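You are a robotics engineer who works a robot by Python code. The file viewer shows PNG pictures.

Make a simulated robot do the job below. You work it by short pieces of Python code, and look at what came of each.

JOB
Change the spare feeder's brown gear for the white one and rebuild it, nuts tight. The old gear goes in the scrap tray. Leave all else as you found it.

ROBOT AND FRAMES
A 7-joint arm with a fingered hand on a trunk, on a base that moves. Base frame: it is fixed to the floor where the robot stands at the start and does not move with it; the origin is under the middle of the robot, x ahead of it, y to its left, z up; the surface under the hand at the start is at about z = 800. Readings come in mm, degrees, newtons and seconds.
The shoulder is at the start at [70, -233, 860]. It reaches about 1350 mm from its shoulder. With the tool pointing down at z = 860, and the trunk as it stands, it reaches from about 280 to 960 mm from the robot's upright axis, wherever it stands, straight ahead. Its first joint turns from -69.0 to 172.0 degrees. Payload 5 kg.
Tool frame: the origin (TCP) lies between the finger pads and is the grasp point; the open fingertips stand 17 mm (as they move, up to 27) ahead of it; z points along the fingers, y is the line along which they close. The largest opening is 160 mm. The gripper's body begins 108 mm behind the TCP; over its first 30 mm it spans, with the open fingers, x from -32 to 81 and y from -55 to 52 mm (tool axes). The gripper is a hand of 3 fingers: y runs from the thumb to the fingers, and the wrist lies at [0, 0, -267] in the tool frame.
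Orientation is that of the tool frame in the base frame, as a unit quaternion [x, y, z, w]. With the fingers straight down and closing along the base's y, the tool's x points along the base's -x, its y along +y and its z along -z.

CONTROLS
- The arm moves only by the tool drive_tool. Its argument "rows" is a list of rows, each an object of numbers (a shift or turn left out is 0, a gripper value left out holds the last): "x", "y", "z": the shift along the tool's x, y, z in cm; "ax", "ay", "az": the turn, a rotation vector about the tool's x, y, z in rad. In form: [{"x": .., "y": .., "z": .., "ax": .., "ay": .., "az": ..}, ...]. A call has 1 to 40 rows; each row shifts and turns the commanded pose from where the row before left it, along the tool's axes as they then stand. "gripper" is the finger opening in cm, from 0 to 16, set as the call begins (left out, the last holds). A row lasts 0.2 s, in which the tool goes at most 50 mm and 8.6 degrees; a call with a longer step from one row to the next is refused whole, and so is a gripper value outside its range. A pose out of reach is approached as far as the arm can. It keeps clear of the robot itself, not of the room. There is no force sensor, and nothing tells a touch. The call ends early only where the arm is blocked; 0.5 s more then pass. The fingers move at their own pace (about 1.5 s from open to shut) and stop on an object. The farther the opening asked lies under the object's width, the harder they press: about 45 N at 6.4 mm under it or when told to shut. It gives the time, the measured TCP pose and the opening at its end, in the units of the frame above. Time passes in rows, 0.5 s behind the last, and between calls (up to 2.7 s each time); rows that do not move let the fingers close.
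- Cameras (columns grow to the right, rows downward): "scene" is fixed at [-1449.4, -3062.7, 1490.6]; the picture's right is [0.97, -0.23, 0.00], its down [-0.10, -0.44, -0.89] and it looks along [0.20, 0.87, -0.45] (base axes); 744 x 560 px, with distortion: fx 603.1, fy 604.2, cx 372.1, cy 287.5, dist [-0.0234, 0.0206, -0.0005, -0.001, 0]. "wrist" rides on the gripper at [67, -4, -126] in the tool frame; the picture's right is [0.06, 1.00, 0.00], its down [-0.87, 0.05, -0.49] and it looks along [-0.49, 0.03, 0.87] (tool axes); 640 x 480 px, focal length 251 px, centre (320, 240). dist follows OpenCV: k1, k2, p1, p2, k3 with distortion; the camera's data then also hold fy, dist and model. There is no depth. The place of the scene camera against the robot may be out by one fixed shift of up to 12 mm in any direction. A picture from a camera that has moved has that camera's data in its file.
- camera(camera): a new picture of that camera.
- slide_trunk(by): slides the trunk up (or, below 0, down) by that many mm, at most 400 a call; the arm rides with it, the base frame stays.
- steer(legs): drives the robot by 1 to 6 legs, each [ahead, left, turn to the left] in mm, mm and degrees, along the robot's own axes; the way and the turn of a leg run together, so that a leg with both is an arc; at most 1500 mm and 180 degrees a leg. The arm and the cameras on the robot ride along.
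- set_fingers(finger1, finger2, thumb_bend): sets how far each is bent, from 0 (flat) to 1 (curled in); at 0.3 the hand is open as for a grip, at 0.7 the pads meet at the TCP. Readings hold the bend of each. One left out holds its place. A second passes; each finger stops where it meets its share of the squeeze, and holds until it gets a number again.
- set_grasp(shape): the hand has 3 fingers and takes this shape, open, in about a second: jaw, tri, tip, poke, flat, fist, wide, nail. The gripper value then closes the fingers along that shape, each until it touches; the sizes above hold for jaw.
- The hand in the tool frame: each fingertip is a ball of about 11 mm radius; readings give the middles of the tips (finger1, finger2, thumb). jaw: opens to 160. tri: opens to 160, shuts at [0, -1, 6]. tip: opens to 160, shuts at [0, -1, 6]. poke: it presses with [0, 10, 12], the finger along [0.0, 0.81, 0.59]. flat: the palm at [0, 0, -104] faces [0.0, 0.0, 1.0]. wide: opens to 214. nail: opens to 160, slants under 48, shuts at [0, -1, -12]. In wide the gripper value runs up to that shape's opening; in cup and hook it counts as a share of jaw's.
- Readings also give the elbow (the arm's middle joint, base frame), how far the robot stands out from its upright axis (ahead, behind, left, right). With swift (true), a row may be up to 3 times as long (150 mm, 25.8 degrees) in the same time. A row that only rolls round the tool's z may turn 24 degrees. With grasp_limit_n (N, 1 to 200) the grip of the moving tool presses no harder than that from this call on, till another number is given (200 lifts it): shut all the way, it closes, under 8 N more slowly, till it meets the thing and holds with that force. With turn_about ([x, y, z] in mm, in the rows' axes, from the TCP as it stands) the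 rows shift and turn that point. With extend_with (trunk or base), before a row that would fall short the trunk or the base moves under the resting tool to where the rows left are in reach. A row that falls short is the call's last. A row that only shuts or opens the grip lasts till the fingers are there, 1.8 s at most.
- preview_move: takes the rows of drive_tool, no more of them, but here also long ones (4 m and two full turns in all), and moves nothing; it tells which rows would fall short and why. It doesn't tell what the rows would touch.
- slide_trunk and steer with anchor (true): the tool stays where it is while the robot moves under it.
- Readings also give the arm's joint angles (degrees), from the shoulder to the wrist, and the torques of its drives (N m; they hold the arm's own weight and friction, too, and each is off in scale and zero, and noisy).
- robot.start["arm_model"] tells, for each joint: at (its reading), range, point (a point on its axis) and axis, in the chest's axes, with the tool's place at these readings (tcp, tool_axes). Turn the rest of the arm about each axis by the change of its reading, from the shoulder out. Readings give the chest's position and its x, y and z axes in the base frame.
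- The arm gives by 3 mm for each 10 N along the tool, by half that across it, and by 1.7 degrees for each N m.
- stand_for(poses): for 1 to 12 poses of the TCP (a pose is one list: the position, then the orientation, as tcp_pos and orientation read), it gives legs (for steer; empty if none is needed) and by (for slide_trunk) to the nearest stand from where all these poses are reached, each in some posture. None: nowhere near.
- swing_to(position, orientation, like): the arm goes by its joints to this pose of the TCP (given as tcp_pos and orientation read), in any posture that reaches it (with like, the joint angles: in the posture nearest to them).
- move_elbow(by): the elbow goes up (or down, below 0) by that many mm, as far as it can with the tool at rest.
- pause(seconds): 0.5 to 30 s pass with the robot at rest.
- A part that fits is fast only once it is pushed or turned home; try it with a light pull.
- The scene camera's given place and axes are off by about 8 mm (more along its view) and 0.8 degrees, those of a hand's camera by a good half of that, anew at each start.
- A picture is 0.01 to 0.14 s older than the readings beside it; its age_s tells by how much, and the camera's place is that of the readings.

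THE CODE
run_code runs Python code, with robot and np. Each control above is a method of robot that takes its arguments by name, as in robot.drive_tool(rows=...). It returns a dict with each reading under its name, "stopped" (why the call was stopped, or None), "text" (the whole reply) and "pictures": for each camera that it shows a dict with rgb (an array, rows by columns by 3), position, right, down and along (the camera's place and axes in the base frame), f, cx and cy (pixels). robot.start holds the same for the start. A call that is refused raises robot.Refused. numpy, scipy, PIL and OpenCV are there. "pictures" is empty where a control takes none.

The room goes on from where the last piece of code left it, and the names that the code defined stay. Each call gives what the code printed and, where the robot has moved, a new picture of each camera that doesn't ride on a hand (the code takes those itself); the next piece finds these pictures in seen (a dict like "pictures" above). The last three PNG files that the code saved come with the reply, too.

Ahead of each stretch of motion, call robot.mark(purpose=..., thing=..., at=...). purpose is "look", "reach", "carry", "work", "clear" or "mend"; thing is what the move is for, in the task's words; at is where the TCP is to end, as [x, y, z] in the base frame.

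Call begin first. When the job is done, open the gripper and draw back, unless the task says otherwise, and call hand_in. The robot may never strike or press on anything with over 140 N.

Request:
begin()

```text
The code runs in /workdir/runs/start0.
clock: 0.0
tcp_pos: [617.8, -375.4, 966.8]
orientation: [-0.001, 1.0, 0.001, -0.001]
width: 159.8
shape: jaw
bend: [0.3, 0.3, 0.3]
fingertips: [[15.5, 89.1, 7.0], [-15.0, 89.0, 7.5], [0.7, -91.8, 5.1]]
joint angles: [165.7, 37.5, -144.3, 105.6, -83.7, 51.0, 42.6]
joint torques: [24.88, -19.09, 19.33, -14.49, -0.1, 0.0, -0.19]
elbow: [213.0, -558.4, 1297.8]
trunk travel left (down, up): [-250.0, 690.0]
robot x, y, heading: [-0.5, -1.2, -0.1]
stands out: [681.0, 280.0, 280.0, 664.0]
chest position: [2.7, -4.1, 858.0]
chest axes: [[1.0, 0.0, -0.0029], [0.0, 1.0, 0.0043], [0.0029, -0.0043, 1.0]]
at 0 s; pictures: scene
```

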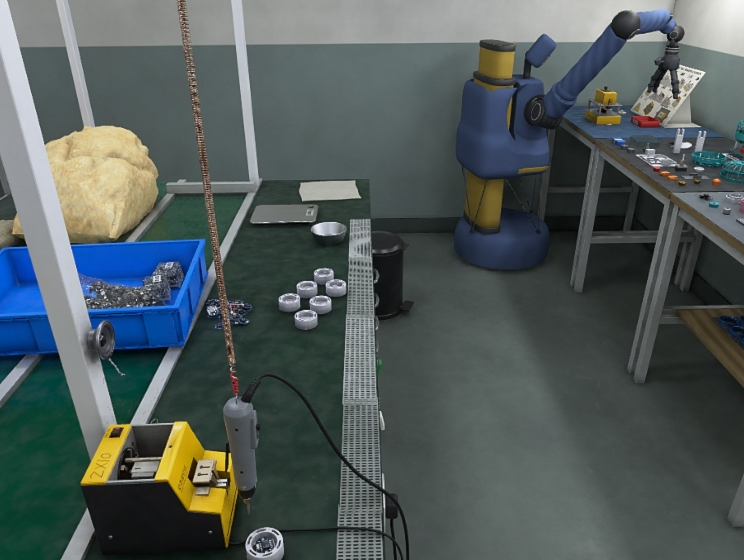

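```python
from PIL import Image
import cv2, json
print(robot.start.keys())
print(robot.start['arm_model'])
r=robot.camera(camera='wrist')
print(r['text'])
w=r['pictures']['wrist']
print({k:v for k,v in w.items() if k!='rgb'})
Image.fromarray(w['rgb']).resize((1280,960),Image.LANCZOS).save('w.png')
s=robot.start['pictures']['scene']
print({k:v for k,v in s.items() if k!='rgb'})
Image.fromarray(s['rgb'][30:230,540:744]).resize((1224,1200),Image.LANCZOS).save('s.png')
```

```text
dict_keys(['stopped', 'text', 'clock', 'tcp_pos', 'orientation', 'width', 'shape', 'bend', 'fingertips', 'joint angles', 'joint torques', 'elbow', 'trunk travel left (down, up)', 'robot x, y, heading', 'stands out', 'chest position', 'chest axes', 'pictures', 'arm_model'])
{'at': [165.65, 37.48, -144.29, 105.64, -83.72, 50.95, 42.62], 'range': [[-66.0, 170.0], [-23.0, 147.0], [-147.0, 147.0], [2.0, 144.0], [-84.0, 84.0], [-115.0, 115.0], [-172.0, 172.0]], 'point': [[67.5, -141.6, 1.3], [67.5, -229.5, 1.7], [100.3, -331.5, 131.8], [209.7, -551.9, 440.7], [560.5, -310.5, 440.4], [610.3, -364.8, 381.7], [610.5, -365.2, 326.7]], 'axis': [[0.0, -1.0, 0.0043], [0.9695, -0.0011, -0.2451], [0.1945, -0.6051, 0.772], [-0.4448, 0.647, 0.6192], [0.423, -0.4577, 0.7821], [0.7361, 0.6769, -0.002], [0.0044, -0.0077, -1.0]], 'slides': [False, False, False, False, False, False, False], 'tcp': [611.5, -366.8, 115.0], 'tool_axes': [[-1.0, 0.0004, -0.0044], [0.0004, 1.0, -0.0077], [0.0044, -0.0077, -1.0]]}
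taken
{'position': array([ 551. , -377.8, 1094.4]), 'right': array([-0.0623,  0.9981,  0.0026]), 'down': array([0.8702, 0.0531, 0.4898]), 'along': array([ 0.4887,  0.0328, -0.8718]), 'f': 251.2, 'cx': 320.0, 'cy': 240.0, 'age_s': 0.038}
{'position': array([-1449.4, -3062.7,  1490.6]), 'right': array([ 0.9741, -0.2262,  0.    ]), 'down': array([-0.1022, -0.4401, -0.8921]), 'along': array([ 0.2018,  0.869 , -0.4518]), 'f': 603.1, 'cx': 372.1, 'cy': 287.5, 'fy': 604.2, 'dist': array([-0.0234,  0.0206, -0.0005, -0.001 ,  0.    ]), 'model': 'radial', 'age_s': 0.053}
at 0 s; pictures: w.png, s.png
```

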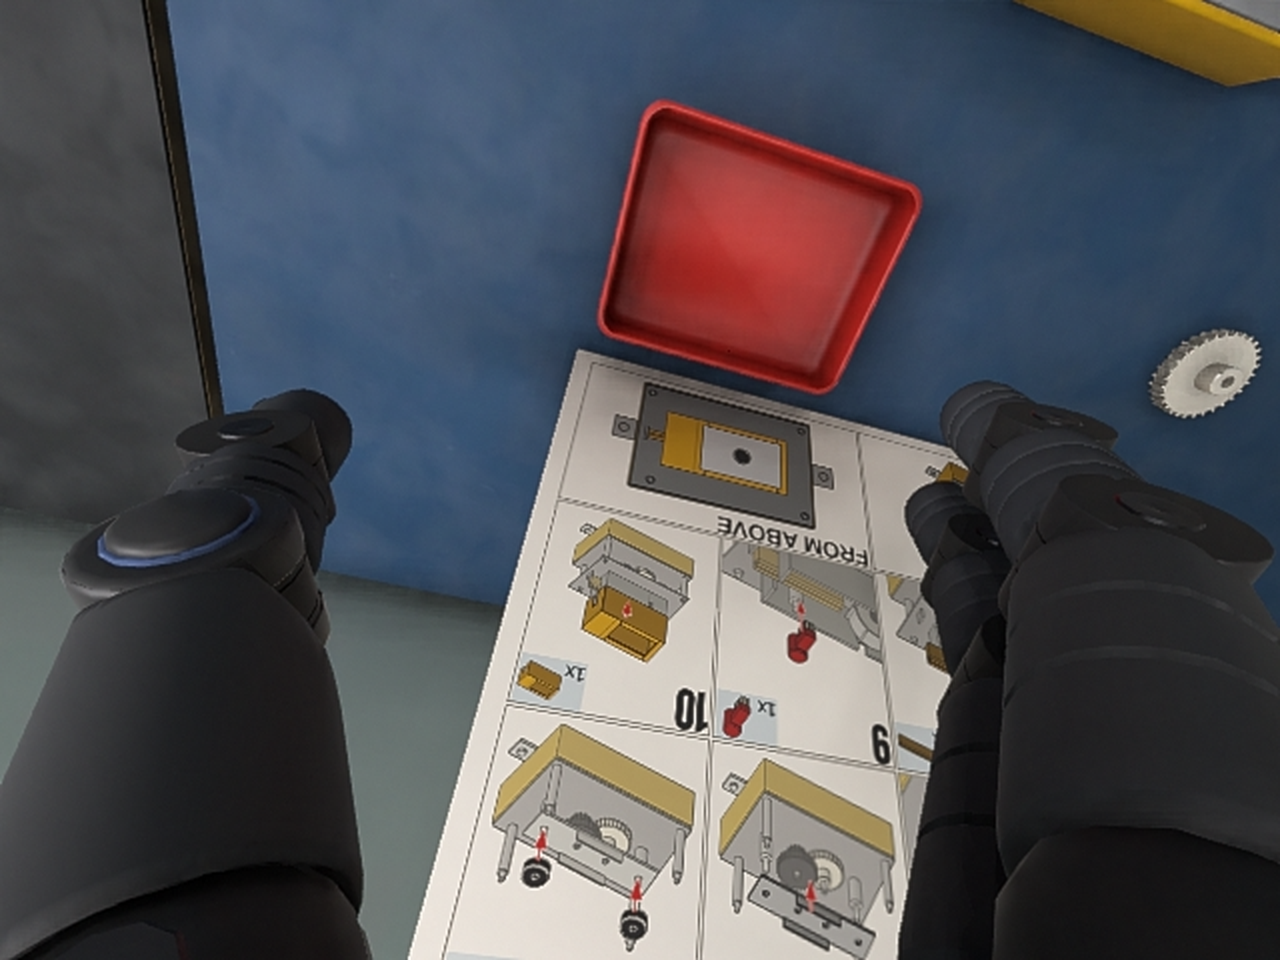

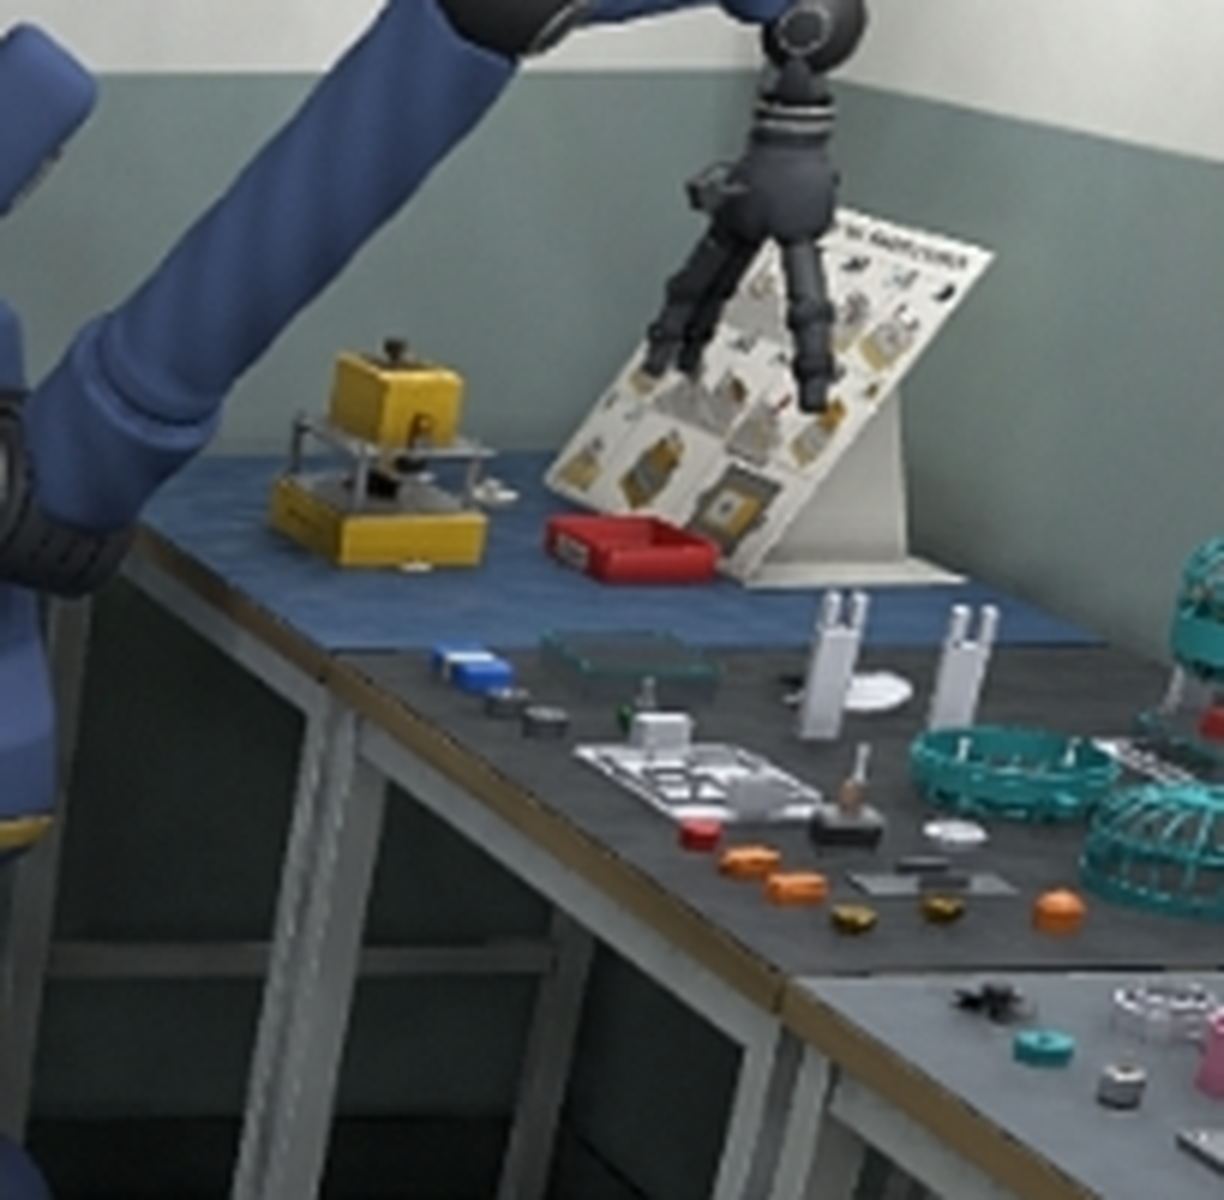

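```python
from scipy.spatial.transform import Rotation as Rot, Slerp
import pickle
np.set_printoptions(precision=2,suppress=True,linewidth=160)
PICS={}
STATE={'r':robot.start}
def pose(r=None):
    r=r or STATE['r']
    return np.array(r['tcp_pos'],float), Rot.from_quat(r['orientation']).as_matrix()
def ray(p,u,v):
    x=(u-p['cx'])/p['f']; y=(v-p['cy'])/p.get('fy',p['f'])
    if 'dist' in p:
        K=np.array([[p['f'],0,p['cx']],[0,p['fy'],p['cy']],[0,0,1]])
        x,y=cv2.undistortPoints(np.array([[[u,v]]],float),K,np.array(p['dist']))[0,0]
    d=x*np.array(p['right'])+y*np.array(p['down'])+np.array(p['along'])
    return np.array(p['position'],float),d/np.linalg.norm(d)
def onz(p,u,v,z):
    o,d=ray(p,u,v); return o+d*(z-o[2])/d[2]
def proj(p,P):
    P=np.atleast_2d(np.array(P,float))-p['position']
    z=P@p['along']; x=P@p['right']/z; y=P@p['down']/z
    if 'dist' in p:
        k=p['dist']; r2=x*x+y*y; s=1+k[0]*r2+k[1]*r2*r2
        x,y=x*s+2*k[2]*x*y+k[3]*(r2+2*x*x), y*s+k[2]*(r2+2*y*y)+2*k[3]*x*y
    return np.c_[p['cx']+p['f']*x,p['cy']+p.get('fy',p['f'])*y]
def tri(obs):
    A=np.zeros((3,3));b=np.zeros(3);L=[]
    for p,u,v in obs:
        o,d=ray(p,u,v);M=np.eye(3)-np.outer(d,d);A+=M;b+=M@o;L.append((o,M))
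    X=np.linalg.solve(A,b)
    return X,[round(float(np.linalg.norm(M@(X-o))),2) for o,M in L]
PICS['w0']=w; PICS['s0']=s
for n,(u,v,z) in dict(gear=(602,186,805),trayA=(330,52,835),trayB=(459,95,835),trayC=(413,195,835),trayD=(300,165,835),sheet=(289,175,800),feederc=(615,42,800),feederb=(507,0,800)).items():
    print(n,onz(w,u,v,z))
for n,(u,v) in dict(fl=(540+341/6,30+566/6),fr=(540+484/6,30+566/6),bl=(540+272/6,30+525/6),gear=(540+495/6,30+497/6),sheet1=(540+745/6,30+583/6),sheet2=(540+545/6,30+483/6)).items():
    print(n,onz(s,u,v,800))
```

```text
gear [619.83 -38.58 805.  ]
trayA [ 516.43 -370.93  835.  ]
trayB [ 540.18 -253.07  835.  ]
trayC [ 634.82 -271.5   835.  ]
trayD [ 610.57 -393.73  835.  ]
sheet [ 630.94 -408.49  800.  ]
feederc [ 487.57 -104.92  800.  ]
feederb [ 465.38 -218.24  800.  ]
fl [506.29 -89.4  800.  ]
fr [ 635.48 -117.37  800.  ]
bl [544.41  93.12 800.  ]
gear [838.52 171.77 800.  ]
sheet1 [ 824.56 -232.43  800.  ]
sheet2 [932.2  226.55 800.  ]
at 0 s; pictures: none, as the robot has not moved
```

```python
print(tri([(w,602,186),(s,540+495/6,30+495/6)]))
print(tri([(w,330,52),(s,540+606/6,30+546/6)]))
print(tri([(w,459,95),(s,540+549/6,30+518/6)]))
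print(tri([(w,413,195),(s,540+648/6,30+518/6)]))
print(tri([(w,300,165),(s,540+720/6,30+548/6)]))
print(tri([(w,289,175),(s,540+745/6,30+583/6)]))
print(tri([(w,615,42),(s,540+484/6,30+566/6)]))
print(proj(s,[[617.8,-375.4,966.8],[617.8,-375.4-91,962]]))
Image.fromarray(s['rgb'][75:135,575:645]).resize((1260,1080),Image.BICUBIC).save('s.png')
```

```text
(array([ 609.54, -133.86,  874.51]), [11.86, 11.86])
(array([ 537.06, -383.54,  878.79]), [18.58, 18.58])
(array([ 553.04, -287.99,  884.82]), [14.49, 14.49])
(array([ 635.23, -300.79,  879.38]), [18.46, 18.46])
(array([ 622.98, -405.97,  870.68]), [24.55, 24.55])
(array([ 641.9 , -419.56,  842.16]), [26.21, 26.21])
(array([ 530.5 , -205.75,  854.46]), [44.86, 44.86])
[[653.86 101.21]
 [665.47 105.47]]
at 0 s; pictures: s.png
```

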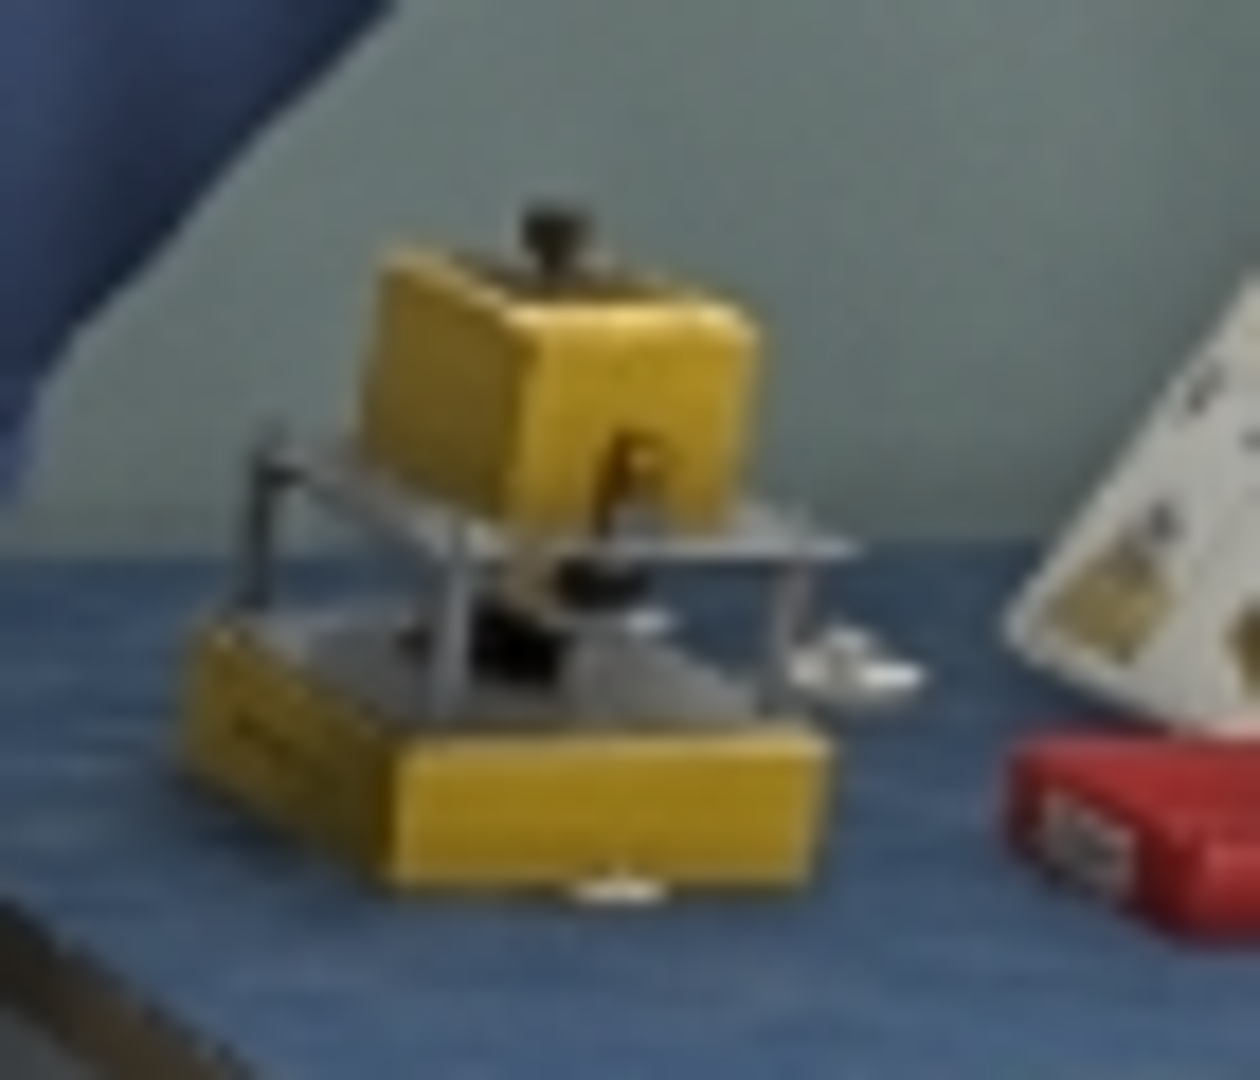

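```python
s2=dict(s); s2['cx']=s['cx']+10.3; s2['cy']=s['cy']-8.8
print(tri([(w,602,186),(s2,540+495/6,30+495/6)]))
print(tri([(w,330,52),(s2,540+606/6,30+546/6)]))
print(tri([(w,459,95),(s2,540+549/6,30+518/6)]))
print(tri([(w,413,195),(s2,540+648/6,30+518/6)]))
print(tri([(w,300,165),(s2,540+720/6,30+548/6)]))
print(tri([(w,289,175),(s2,540+745/6,30+583/6)]))
print(tri([(w,615,42),(s2,540+484/6,30+566/6)]))
for n,(u,v) in dict(fl=(540+341/6,30+566/6),fr=(540+484/6,30+566/6),bl=(540+272/6,30+525/6),gear=(540+495/6,30+497/6),sheet1=(540+745/6,30+583/6),sheet2=(540+545/6,30+483/6)).items():
    print(n,onz(s2,u,v,800))
Image.fromarray(w['rgb'][160:480,190:490][::-1,::-1]).resize((1200,1280),Image.LANCZOS).save('w.png')
```

```text
(array([622.53, -46.36, 806.12]), [5.58, 5.58])
(array([ 517.04, -371.76,  830.03]), [1.59, 1.59])
(array([ 541.7 , -251.64,  828.27]), [2.4, 2.4])
(array([ 635.83, -266.42,  825.98]), [2.36, 2.36])
(array([ 612.47, -394.39,  828.35]), [0.43, 0.43])
(array([ 631.61, -409.03,  801.18]), [1.15, 1.15])
(array([ 517.16, -150.38,  796.16]), [43.7, 43.7])
fl [ 334.42 -272.23  800.  ]
fr [ 455.82 -298.7   800.  ]
bl [ 362.05 -109.66  800.  ]
gear [630.9  -43.18 800.  ]
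sheet1 [ 637.02 -403.93  800.  ]
sheet2 [714.85   4.29 800.  ]
at 0 s; pictures: w.png
```

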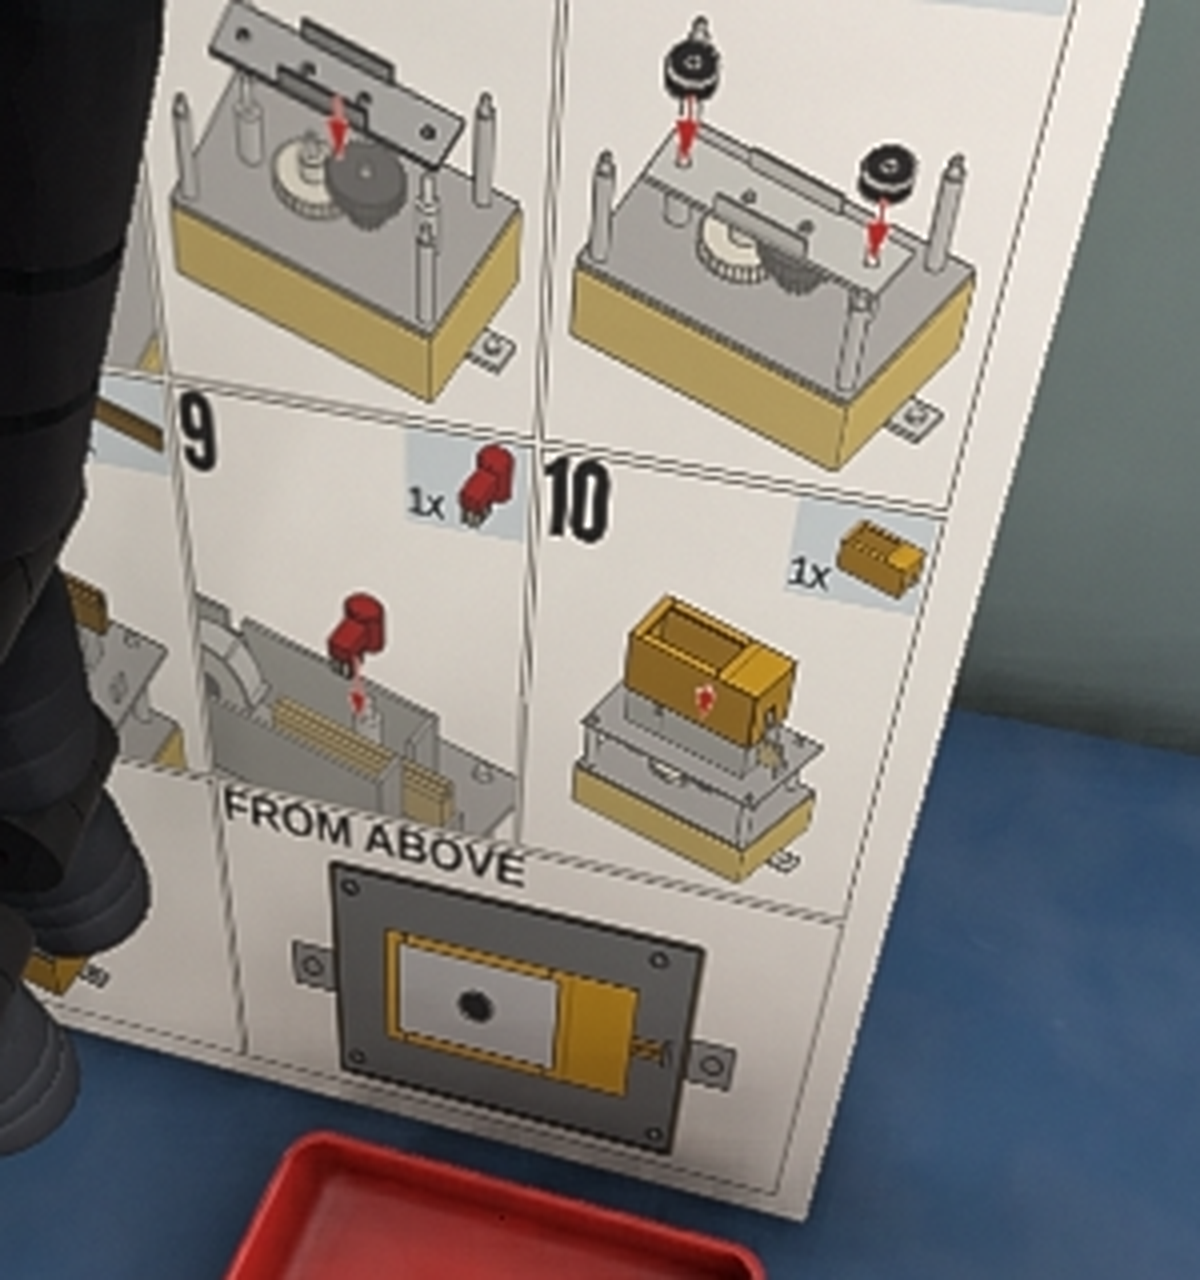

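```python
CAMT=np.array([67,-4,-126.])
CMD={'p':pose()[0].copy(),'R':pose()[1].copy()}
R0=np.diag([-1.,1,-1])
def Rz(a): return Rot.from_euler('z',a,degrees=True).as_matrix()
def Ry(a): return Rot.from_euler('y',a,degrees=True).as_matrix()
def Rx(a): return Rot.from_euler('x',a,degrees=True).as_matrix()
def ori(yaw=0,tilt=0,roll=0):
    # yaw about base z; tilt>0 points the fingers toward the hand's -x (away from the camera side)
    return Rz(yaw)@Ry(-tilt)@Rx(roll)@R0
def mkrows(wps,p0=None,R0_=None,step=40,astep=7.5):
    p=CMD['p'].copy() if p0 is None else np.array(p0,float); R=CMD['R'].copy() if R0_ is None else R0_
    rows=[]
    for wp in wps:
        P=np.array(wp[0],float); Q=wp[1] if wp[1] is not None else R
        st=wp[2] if len(wp)>2 else step
        ast=wp[3] if len(wp)>3 else astep
        rv=Rot.from_matrix(R.T@Q).as_rotvec()
        n=int(max(1,np.ceil(np.linalg.norm(P-p)/st-1e-6),np.ceil(np.degrees(np.linalg.norm(rv))/ast-1e-6)))
        dp=(P-p)/n; dR=Rot.from_rotvec(rv/n).as_matrix()
        for i in range(n):
            d=R.T@dp/10
            rows.append(dict(x=float(d[0]),y=float(d[1]),z=float(d[2]),ax=float(rv[0]/n),ay=float(rv[1]/n),az=float(rv[2]/n)))
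            p=p+dp; R=R@dR
    return rows,p,R
LOG=[]
def show(r):
    p,R=pose(r)
    print('t',r['clock'],'tcp',p,'err',p-CMD['p'],'aerr',np.degrees(Rot.from_matrix(R@CMD['R'].T).as_rotvec()),'w',r['width'],'stop',r['stopped'])
    print('   q',r['joint angles'],'tq',r['joint torques'])
def go(wps,gripper=None,hold=0,pre=0,quiet=False,**kw):
    rows,p,R=mkrows(wps,**{k:kw.pop(k) for k in ('step','astep') if k in kw})
    rows=[dict(x=0.) for _ in range(pre)]+rows+[dict(x=0.) for _ in range(hold)]
    if not rows: rows=[dict(x=0.)]
    if gripper is not None: rows[0]['gripper']=gripper/10
    assert len(rows)<=40,len(rows)
    r=robot.drive_tool(rows=rows,**kw)
    STATE['r']=r; CMD['p'],CMD['R']=p,R; LOG.append({k:v for k,v in r.items() if k!='pictures'})
    if not quiet: show(r)
    if r['stopped']: print(r['text'])
    return r
def prev(wps,**kw):
    rows,p,R=mkrows(wps,**kw); r=robot.preview_move(rows=rows); print(len(rows),r['text']); return r
def snap(name,scale=2,flip=True,save='w.png'):
    r=robot.camera(camera='wrist'); p=r['pictures']['wrist']; PICS[name]=p
    p['tcp'],p['R']=pose(); p['tips']=STATE['r'].get('fingertips')
    im=p['rgb']
    if save:
        Image.fromarray(im).resize((640*scale,480*scale),Image.LANCZOS).save(save)
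    return p
def crop(p,u0,v0,u1,v1,name='c.png',S=None,marks=None,grid=True):
    if isinstance(p,str): p=PICS[p]
    S=S or int(min(1300/(u1-u0),1100/(v1-v0)))
    im=cv2.resize(p['rgb'][v0:v1,u0:u1],None,fx=S,fy=S,interpolation=cv2.INTER_CUBIC).copy()
    if grid:
        g=10 if S>=6 else 20
        for u in range((u0+g-1)//g*g,u1,g):
            x=int((u-u0+.5)*S); cv2.line(im,(x,0),(x,8),(0,255,0),1); cv2.putText(im,str(u),(x-12,20),0,.38,(0,255,0),1)
        for v in range((v0+g-1)//g*g,v1,g):
            y=int((v-v0+.5)*S); cv2.line(im,(0,y),(8,y),(0,255,0),1); cv2.putText(im,str(v),(10,y+4),0,.38,(0,255,0),1)
    if marks is not None:
        for u,v in marks: cv2.drawMarker(im,(int((u-u0+.5)*S),int((v-v0+.5)*S)),(255,0,255),cv2.MARKER_CROSS,9,1)
    Image.fromarray(im).save(name)
def campose(cam,R): return np.array(cam,float)-R@CAMT
RA=ori(-11,38); PA=campose([530,-190,1095],RA); print(PA)
prev([(PA,RA)])
```

```text
[ 658.74 -210.95 1036.96]
6 every row is in reach
fingertips at the last pose, as now bent (base frame): [[667.0, -120.0, 1024.0], [691.0, -125.0, 1042.0], [643.0, -301.0, 1035.0]]
at 0 s; pictures: scene
```

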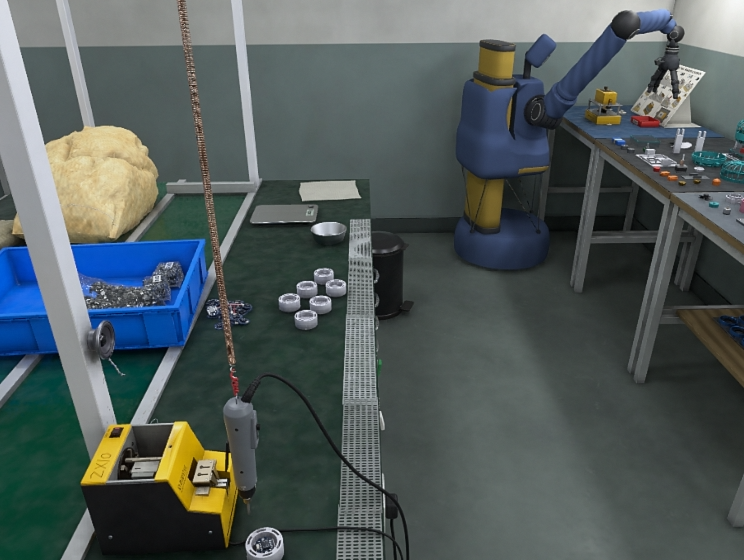

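```python
robot.mark(purpose='look',thing='the instruction sheet of the spare feeder',at=PA.tolist())
go([(PA,RA)],step=35,astep=6)
p=snap('w1',save=None)
Image.fromarray(p['rgb'][::-1,::-1]).resize((1600,1200),Image.LANCZOS).save('w.png')
```

```text
t 2.6 tcp [ 655.5 -209.2 1041.2] err [-3.24  1.75  4.24] aerr [ 0.07 -0.01 -0.14] w 159.9 stop None
   q [166.7, 34.4, -123.5, 121.0, -73.2, 21.2, 87.9] tq [20.29, -12.73, 14.96, -17.56, -0.04, -1.32, -0.15]
at 3 s; pictures: scene, w.png
```

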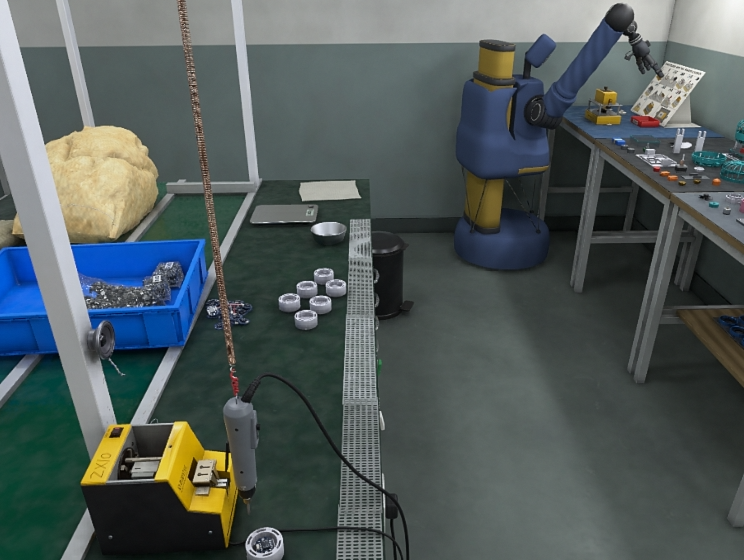

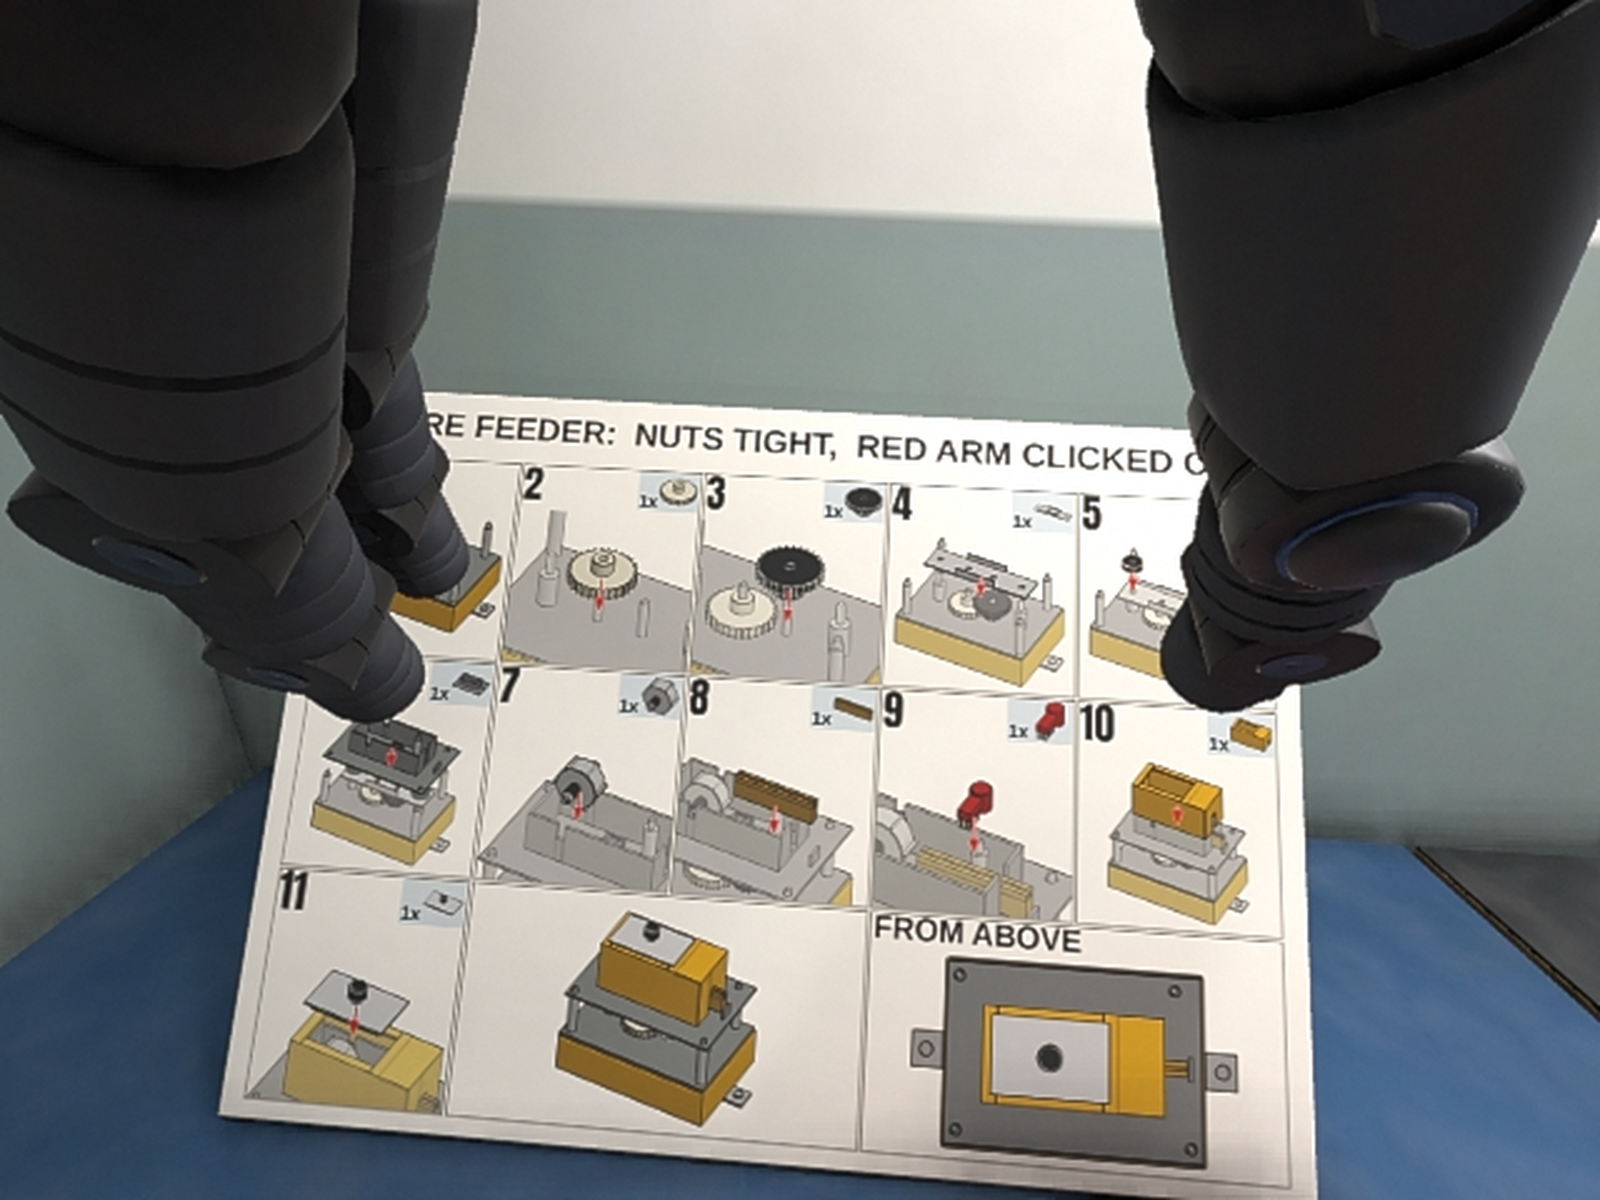

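```python
im=p['rgb'][::-1,::-1]
Image.fromarray(im[175:280,190:480]).resize((1740,630),Image.LANCZOS).save('a.png')
Image.fromarray(im[255:385,105:360]).resize((1785,910),Image.LANCZOS).save('b.png')
Image.fromarray(im[265:385,330:530]).resize((1600,960),Image.LANCZOS).save('c.png')
```

```text
at 3 s; pictures: a.png, b.png, c.png
```

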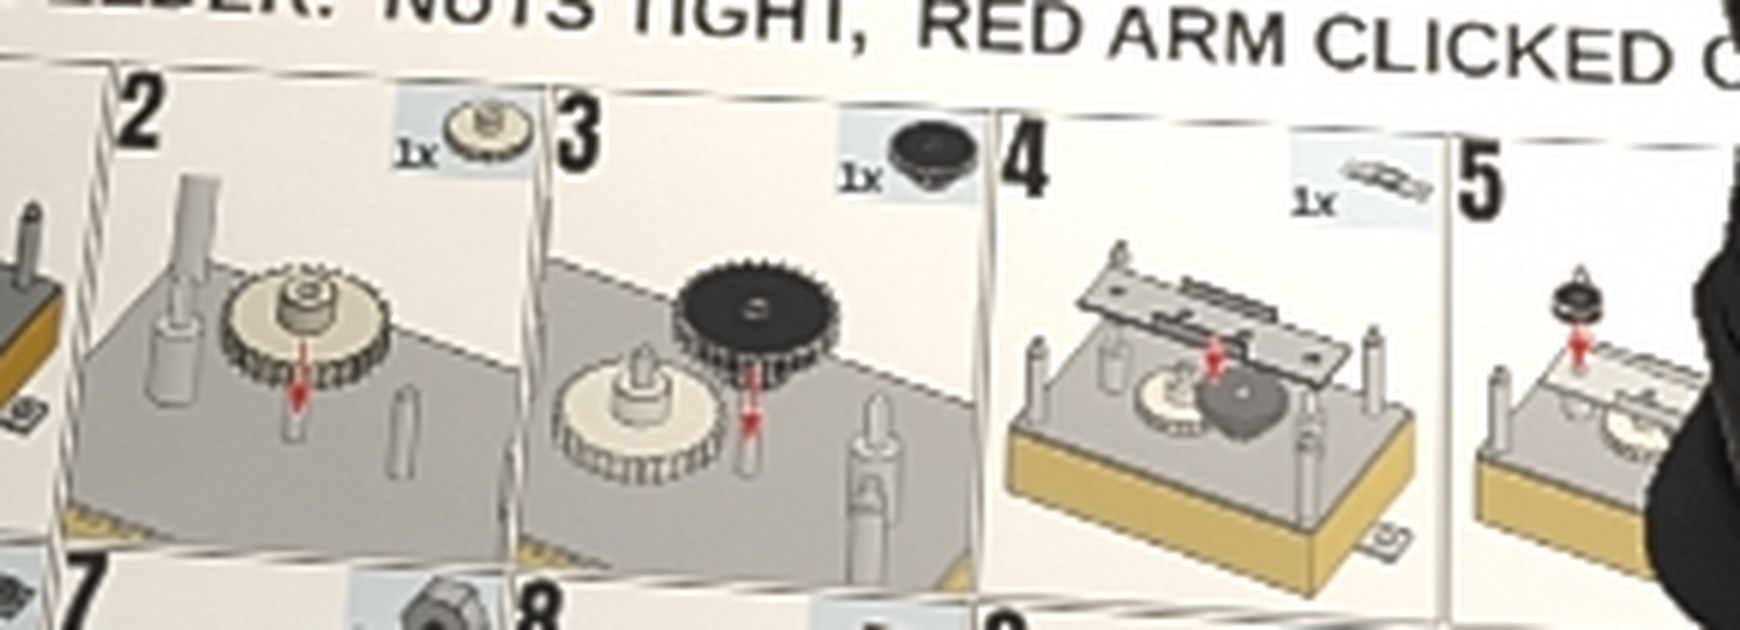

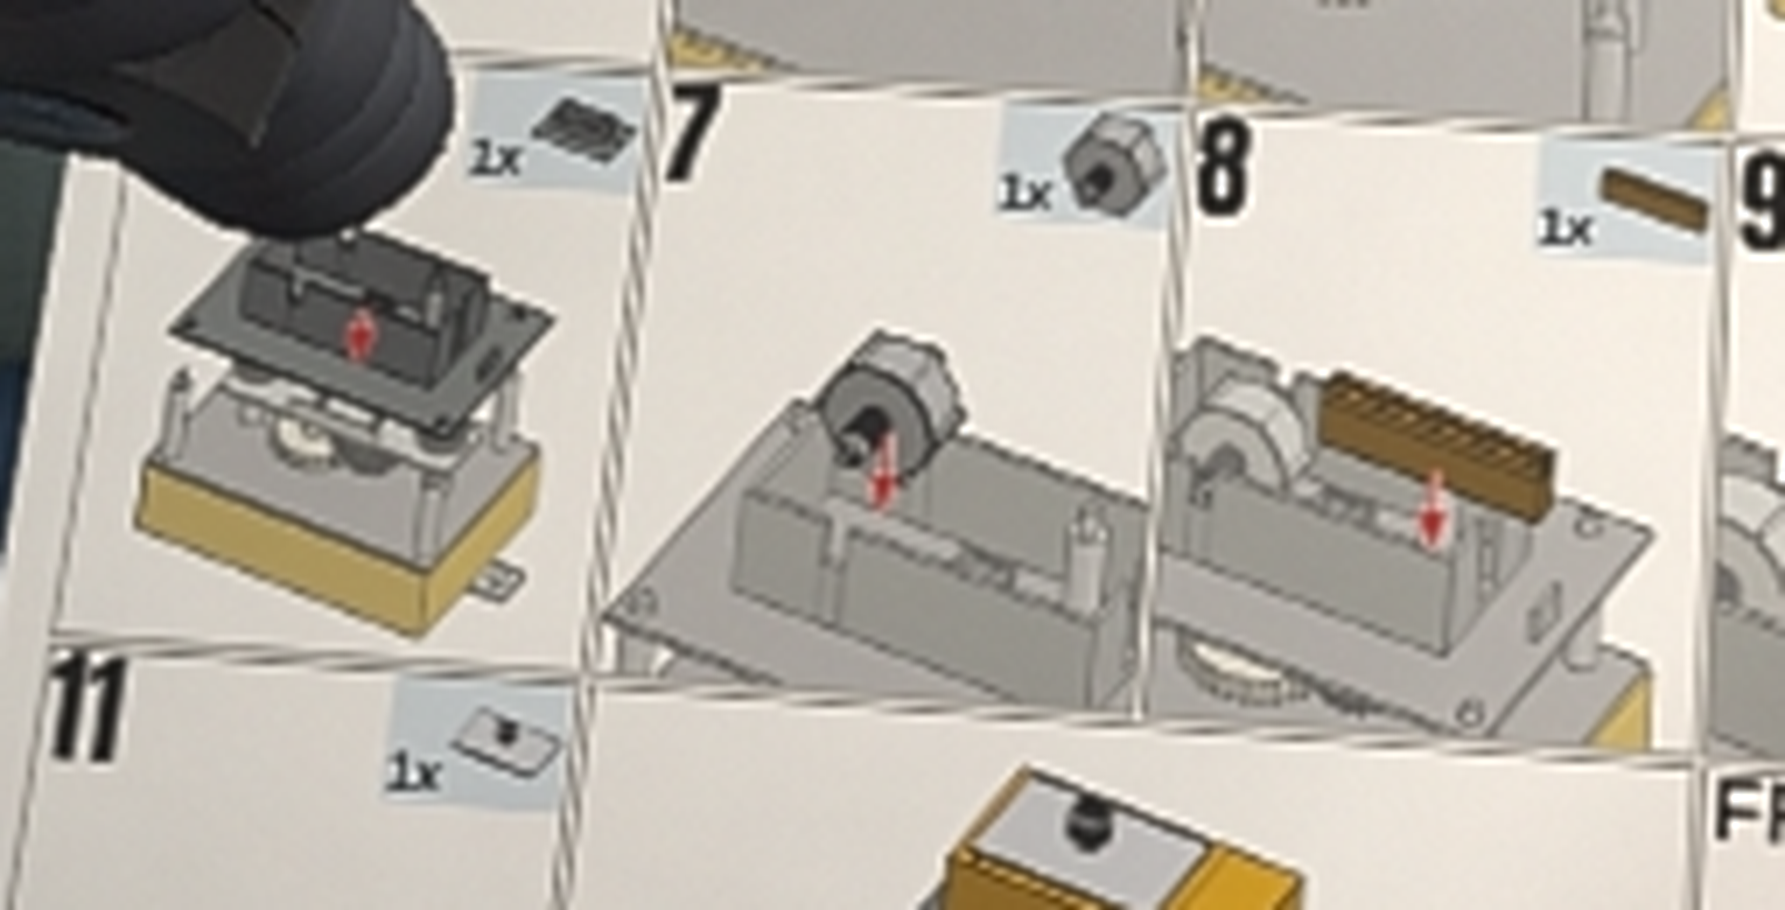

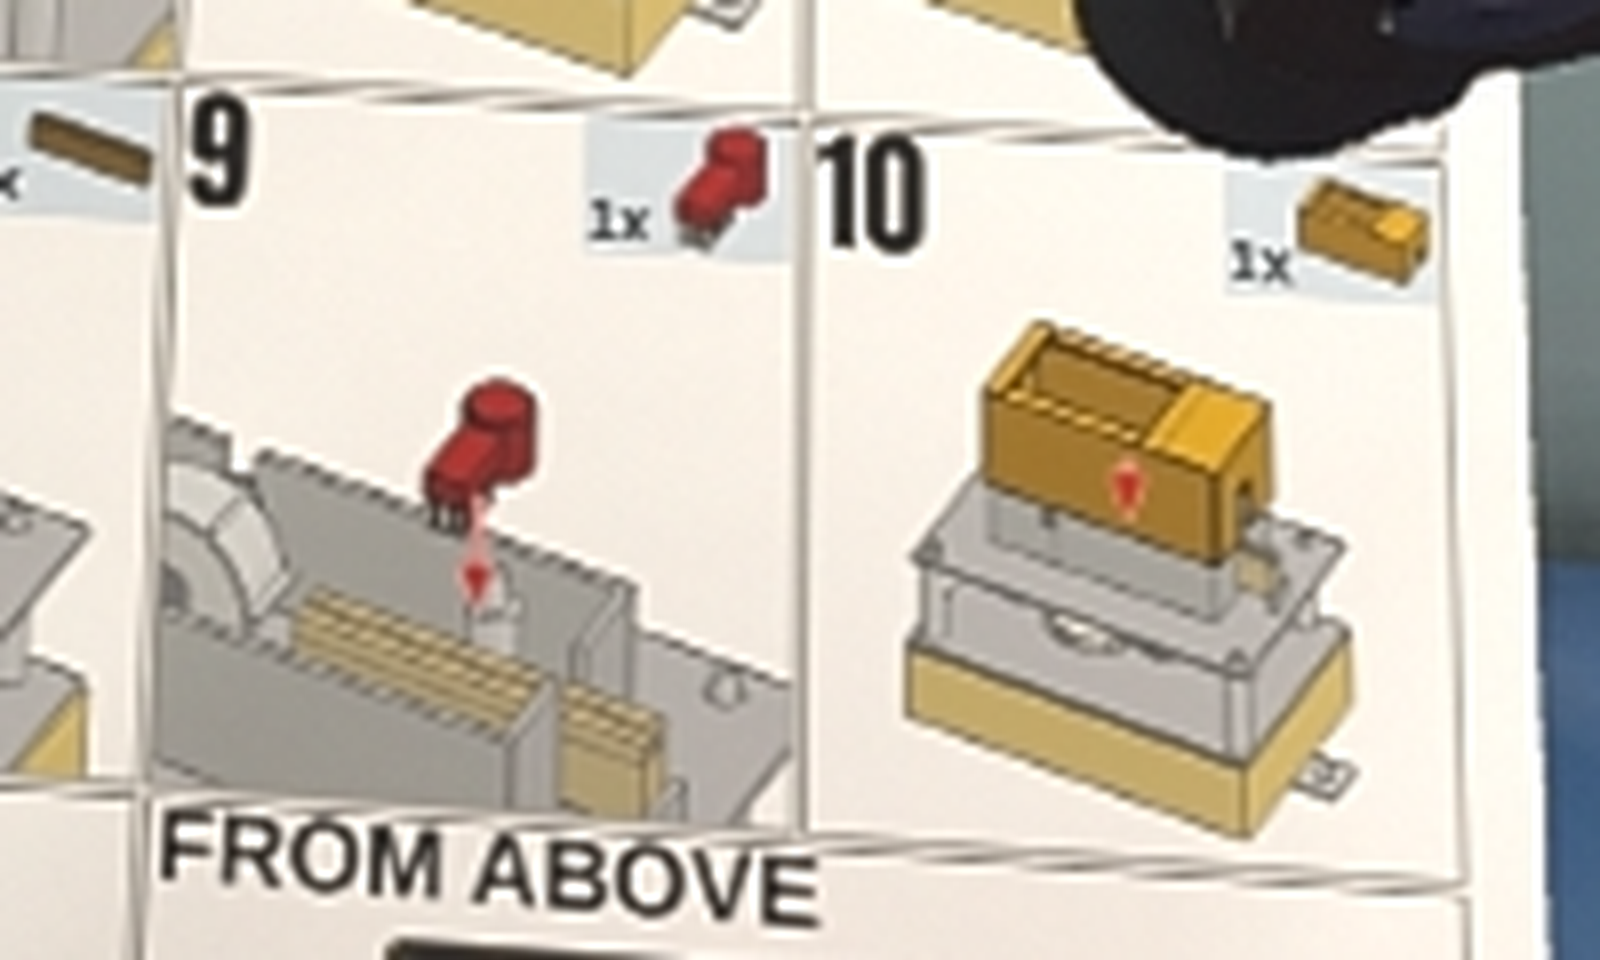

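```python
p0,Q0=pose(robot.start)
rows,pe,Re=mkrows([(PA,RA)],p0=p0,R0_=Q0,step=35,astep=6)
for frac in (0,.5,1):
    p=p0.copy();R=Q0.copy()
    for r_ in rows:
        rv=np.array([r_['ax'],r_['ay'],r_['az']])
        p=p+R@Rot.from_rotvec(rv*frac).as_matrix()@np.array([r_['x'],r_['y'],r_['z']])*10
        R=R@Rot.from_rotvec(rv).as_matrix()
    print(frac,p,pose()[0]-p)
print(STATE['r']['text'])
print(robot.preview_move(rows=[dict(x=0)])['text'])
print(robot.preview_move(rows=[dict(x=10,az=1.5708)])['text'])
print(robot.preview_move(rows=[dict(x=10),dict(az=1.5708)])['text'])
```

```text
0 [ 658.74 -210.95 1036.96] [-3.24  1.75  4.24]
0.5 [ 657.59 -211.16 1038.11] [-2.09  1.96  3.09]
1 [ 656.38 -211.35 1039.2 ] [-0.88  2.15  2.  ]
clock: 2.6
tcp_pos: [655.5, -209.2, 1041.2]
orientation: [0.092, 0.941, -0.031, 0.324]
width: 159.9
shape: jaw
bend: [0.3, 0.3, 0.3]
fingertips: [[15.4, 89.4, 5.9], [-14.9, 89.9, 5.9], [0.7, -91.8, 5.1]]
joint angles: [166.7, 34.4, -123.5, 121.0, -73.2, 21.2, 87.9]
joint torques: [20.29, -12.73, 14.96, -17.56, -0.04, -1.32, -0.15]
elbow: [202.0, -524.4, 1323.9]
joints allow a turn about the tool's z of: [80.0, -260.0]
trunk travel left (down, up): [-250.0, 690.0]
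robot x, y, heading: [-0.5, -1.2, -0.1]
stands out: [705.0, 280.0, 280.0, 625.0]
chest position: [2.3, -3.3, 858.4]
chest axes: [[1.0, 0.0001, -0.0024], [-0.0001, 1.0, 0.0035], [0.0024, -0.0035, 1.0]]
every row is in reach
fingertips at the last pose, as now bent (base frame): [[667.0, -120.0, 1024.0], [690.0, -124.0, 1043.0], [643.0, -301.0, 1035.0]]
would fall short: row 1 (row 1: joint 5, 7 at its end (1 is at the shoulder); short by 16.0 mm and 14.0 degrees; another posture of the arm reaches the last pose; with extend_with the robot looks for a place from which the rows are in reach)
fingertips at the last pose, as now bent (base frame): [[656.0, -194.0, 1028.0], [650.0, -224.0, 1028.0], [512.0, -181.0, 916.0]]
would fall short: row 2 (row 2: joint 5, 7 at its end (1 is at the shoulder); short by 1.0 mm and 17.0 degrees; another posture of the arm reaches the last pose; with extend_with the robot looks for a place from which the rows are in reach)
fingertips at the last pose, as now bent (base frame): [[656.0, -194.0, 1028.0], [650.0, -224.0, 1028.0], [512.0, -181.0, 916.0]]
at 3 s; pictures: scene
```

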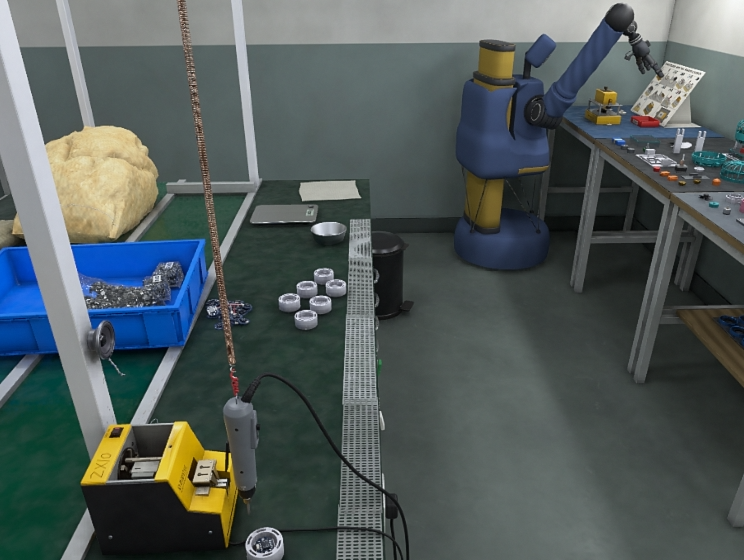

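```python
tips=np.array(STATE['r']['fingertips'])
pm,Rm=pose()
print(pm+tips@Rm.T); print(CMD['p']+tips@CMD['R'].T)
AM=robot.start['arm_model']
def fk(q,chest=None,axes=None,r=None,pts=False):
    r=r or STATE['r']
    chest=np.array(r['chest position']) if chest is None else chest
    C=np.array(r['chest axes']).T if axes is None else axes
    T=np.eye(4); P=[]
    for i in range(7):
        a=np.array(AM['axis'][i]);a/=np.linalg.norm(a);pt=np.array(AM['point'][i])
        P.append(T[:3,:3]@pt+T[:3,3])
        Rr=Rot.from_rotvec(a*np.radians(q[i]-AM['at'][i])).as_matrix()
        M=np.eye(4);M[:3,:3]=Rr;M[:3,3]=pt-Rr@pt;T=T@M
    p=T[:3,:3]@np.array(AM['tcp'])+T[:3,3]; R=T[:3,:3]@np.array(AM['tool_axes']).T
    if pts: return chest+C@p,C@R,chest+np.array(P)@C.T
    return chest+C@p,C@R
print(fk(STATE['r']['joint angles'],pts=True)); print(fk(robot.start['joint angles'],r=robot.start))
print(PICS['w1']['position'],pm+Rm@CAMT)
print(Rm.T@(PICS['w1']['position']-pm), Q0.T@(w['position']-p0))
for k,R_ in (('w0',Q0),('w1',Rm)): print(np.round(np.array([PICS[k][a] for a in('right','down','along')])@R_,4).tolist())
print(robot.preview_move(rows=[dict(x=10,az=-1.5708)])['text'])
print(robot.preview_move(rows=[dict(x=10),dict(az=-1.5708)])['text'])
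```

```text
[[ 664.44 -119.82 1027.18]
 [ 687.96 -123.97 1045.84]
 [ 640.3  -299.76 1036.63]]
[[ 667.45 -121.57 1022.83]
 [ 690.98 -125.63 1041.48]
 [ 643.76 -301.56 1032.51]]
(array([ 652.81, -204.94, 1042.08]), array([[-0.77,  0.19,  0.6 ],
       [ 0.15,  0.98, -0.12],
       [-0.62, -0.  , -0.79]]), array([[  69.82, -144.9 ,  859.04],
       [  69.83, -232.8 ,  859.13],
       [ 101.79, -327.91,  994.55],
       [ 200.61, -523.79, 1322.94],
       [ 412.47, -155.1 , 1300.17],
       [ 491.62, -172.21, 1252.04],
       [ 524.82, -178.97, 1208.71]]))
(array([ 614.56, -371.39,  970.26]), array([[-1.,  0.,  0.],
       [ 0.,  1., -0.],
       [-0., -0., -1.]]))
[ 527.2 -187.6 1099.7] [ 526.81 -188.   1099.25]
[  66.48   -3.53 -126.16] [  67.06   -2.01 -127.47]
[[0.0603, 0.9982, -0.0005], [-0.8693, 0.0523, -0.4914], [-0.4905, 0.0301, 0.8709]]
[[0.0617, 0.9981, 0.0025], [-0.8693, 0.055, -0.4912], [-0.4904, 0.0282, 0.871]]
every row is in reach
fingertips at the last pose, as now bent (base frame): [[511.0, -197.0, 917.0], [517.0, -167.0, 917.0], [654.0, -209.0, 1030.0]]
every row is in reach
fingertips at the last pose, as now bent (base frame): [[511.0, -197.0, 917.0], [517.0, -167.0, 917.0], [654.0, -209.0, 1030.0]]
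at 3 s; pictures: scene
```

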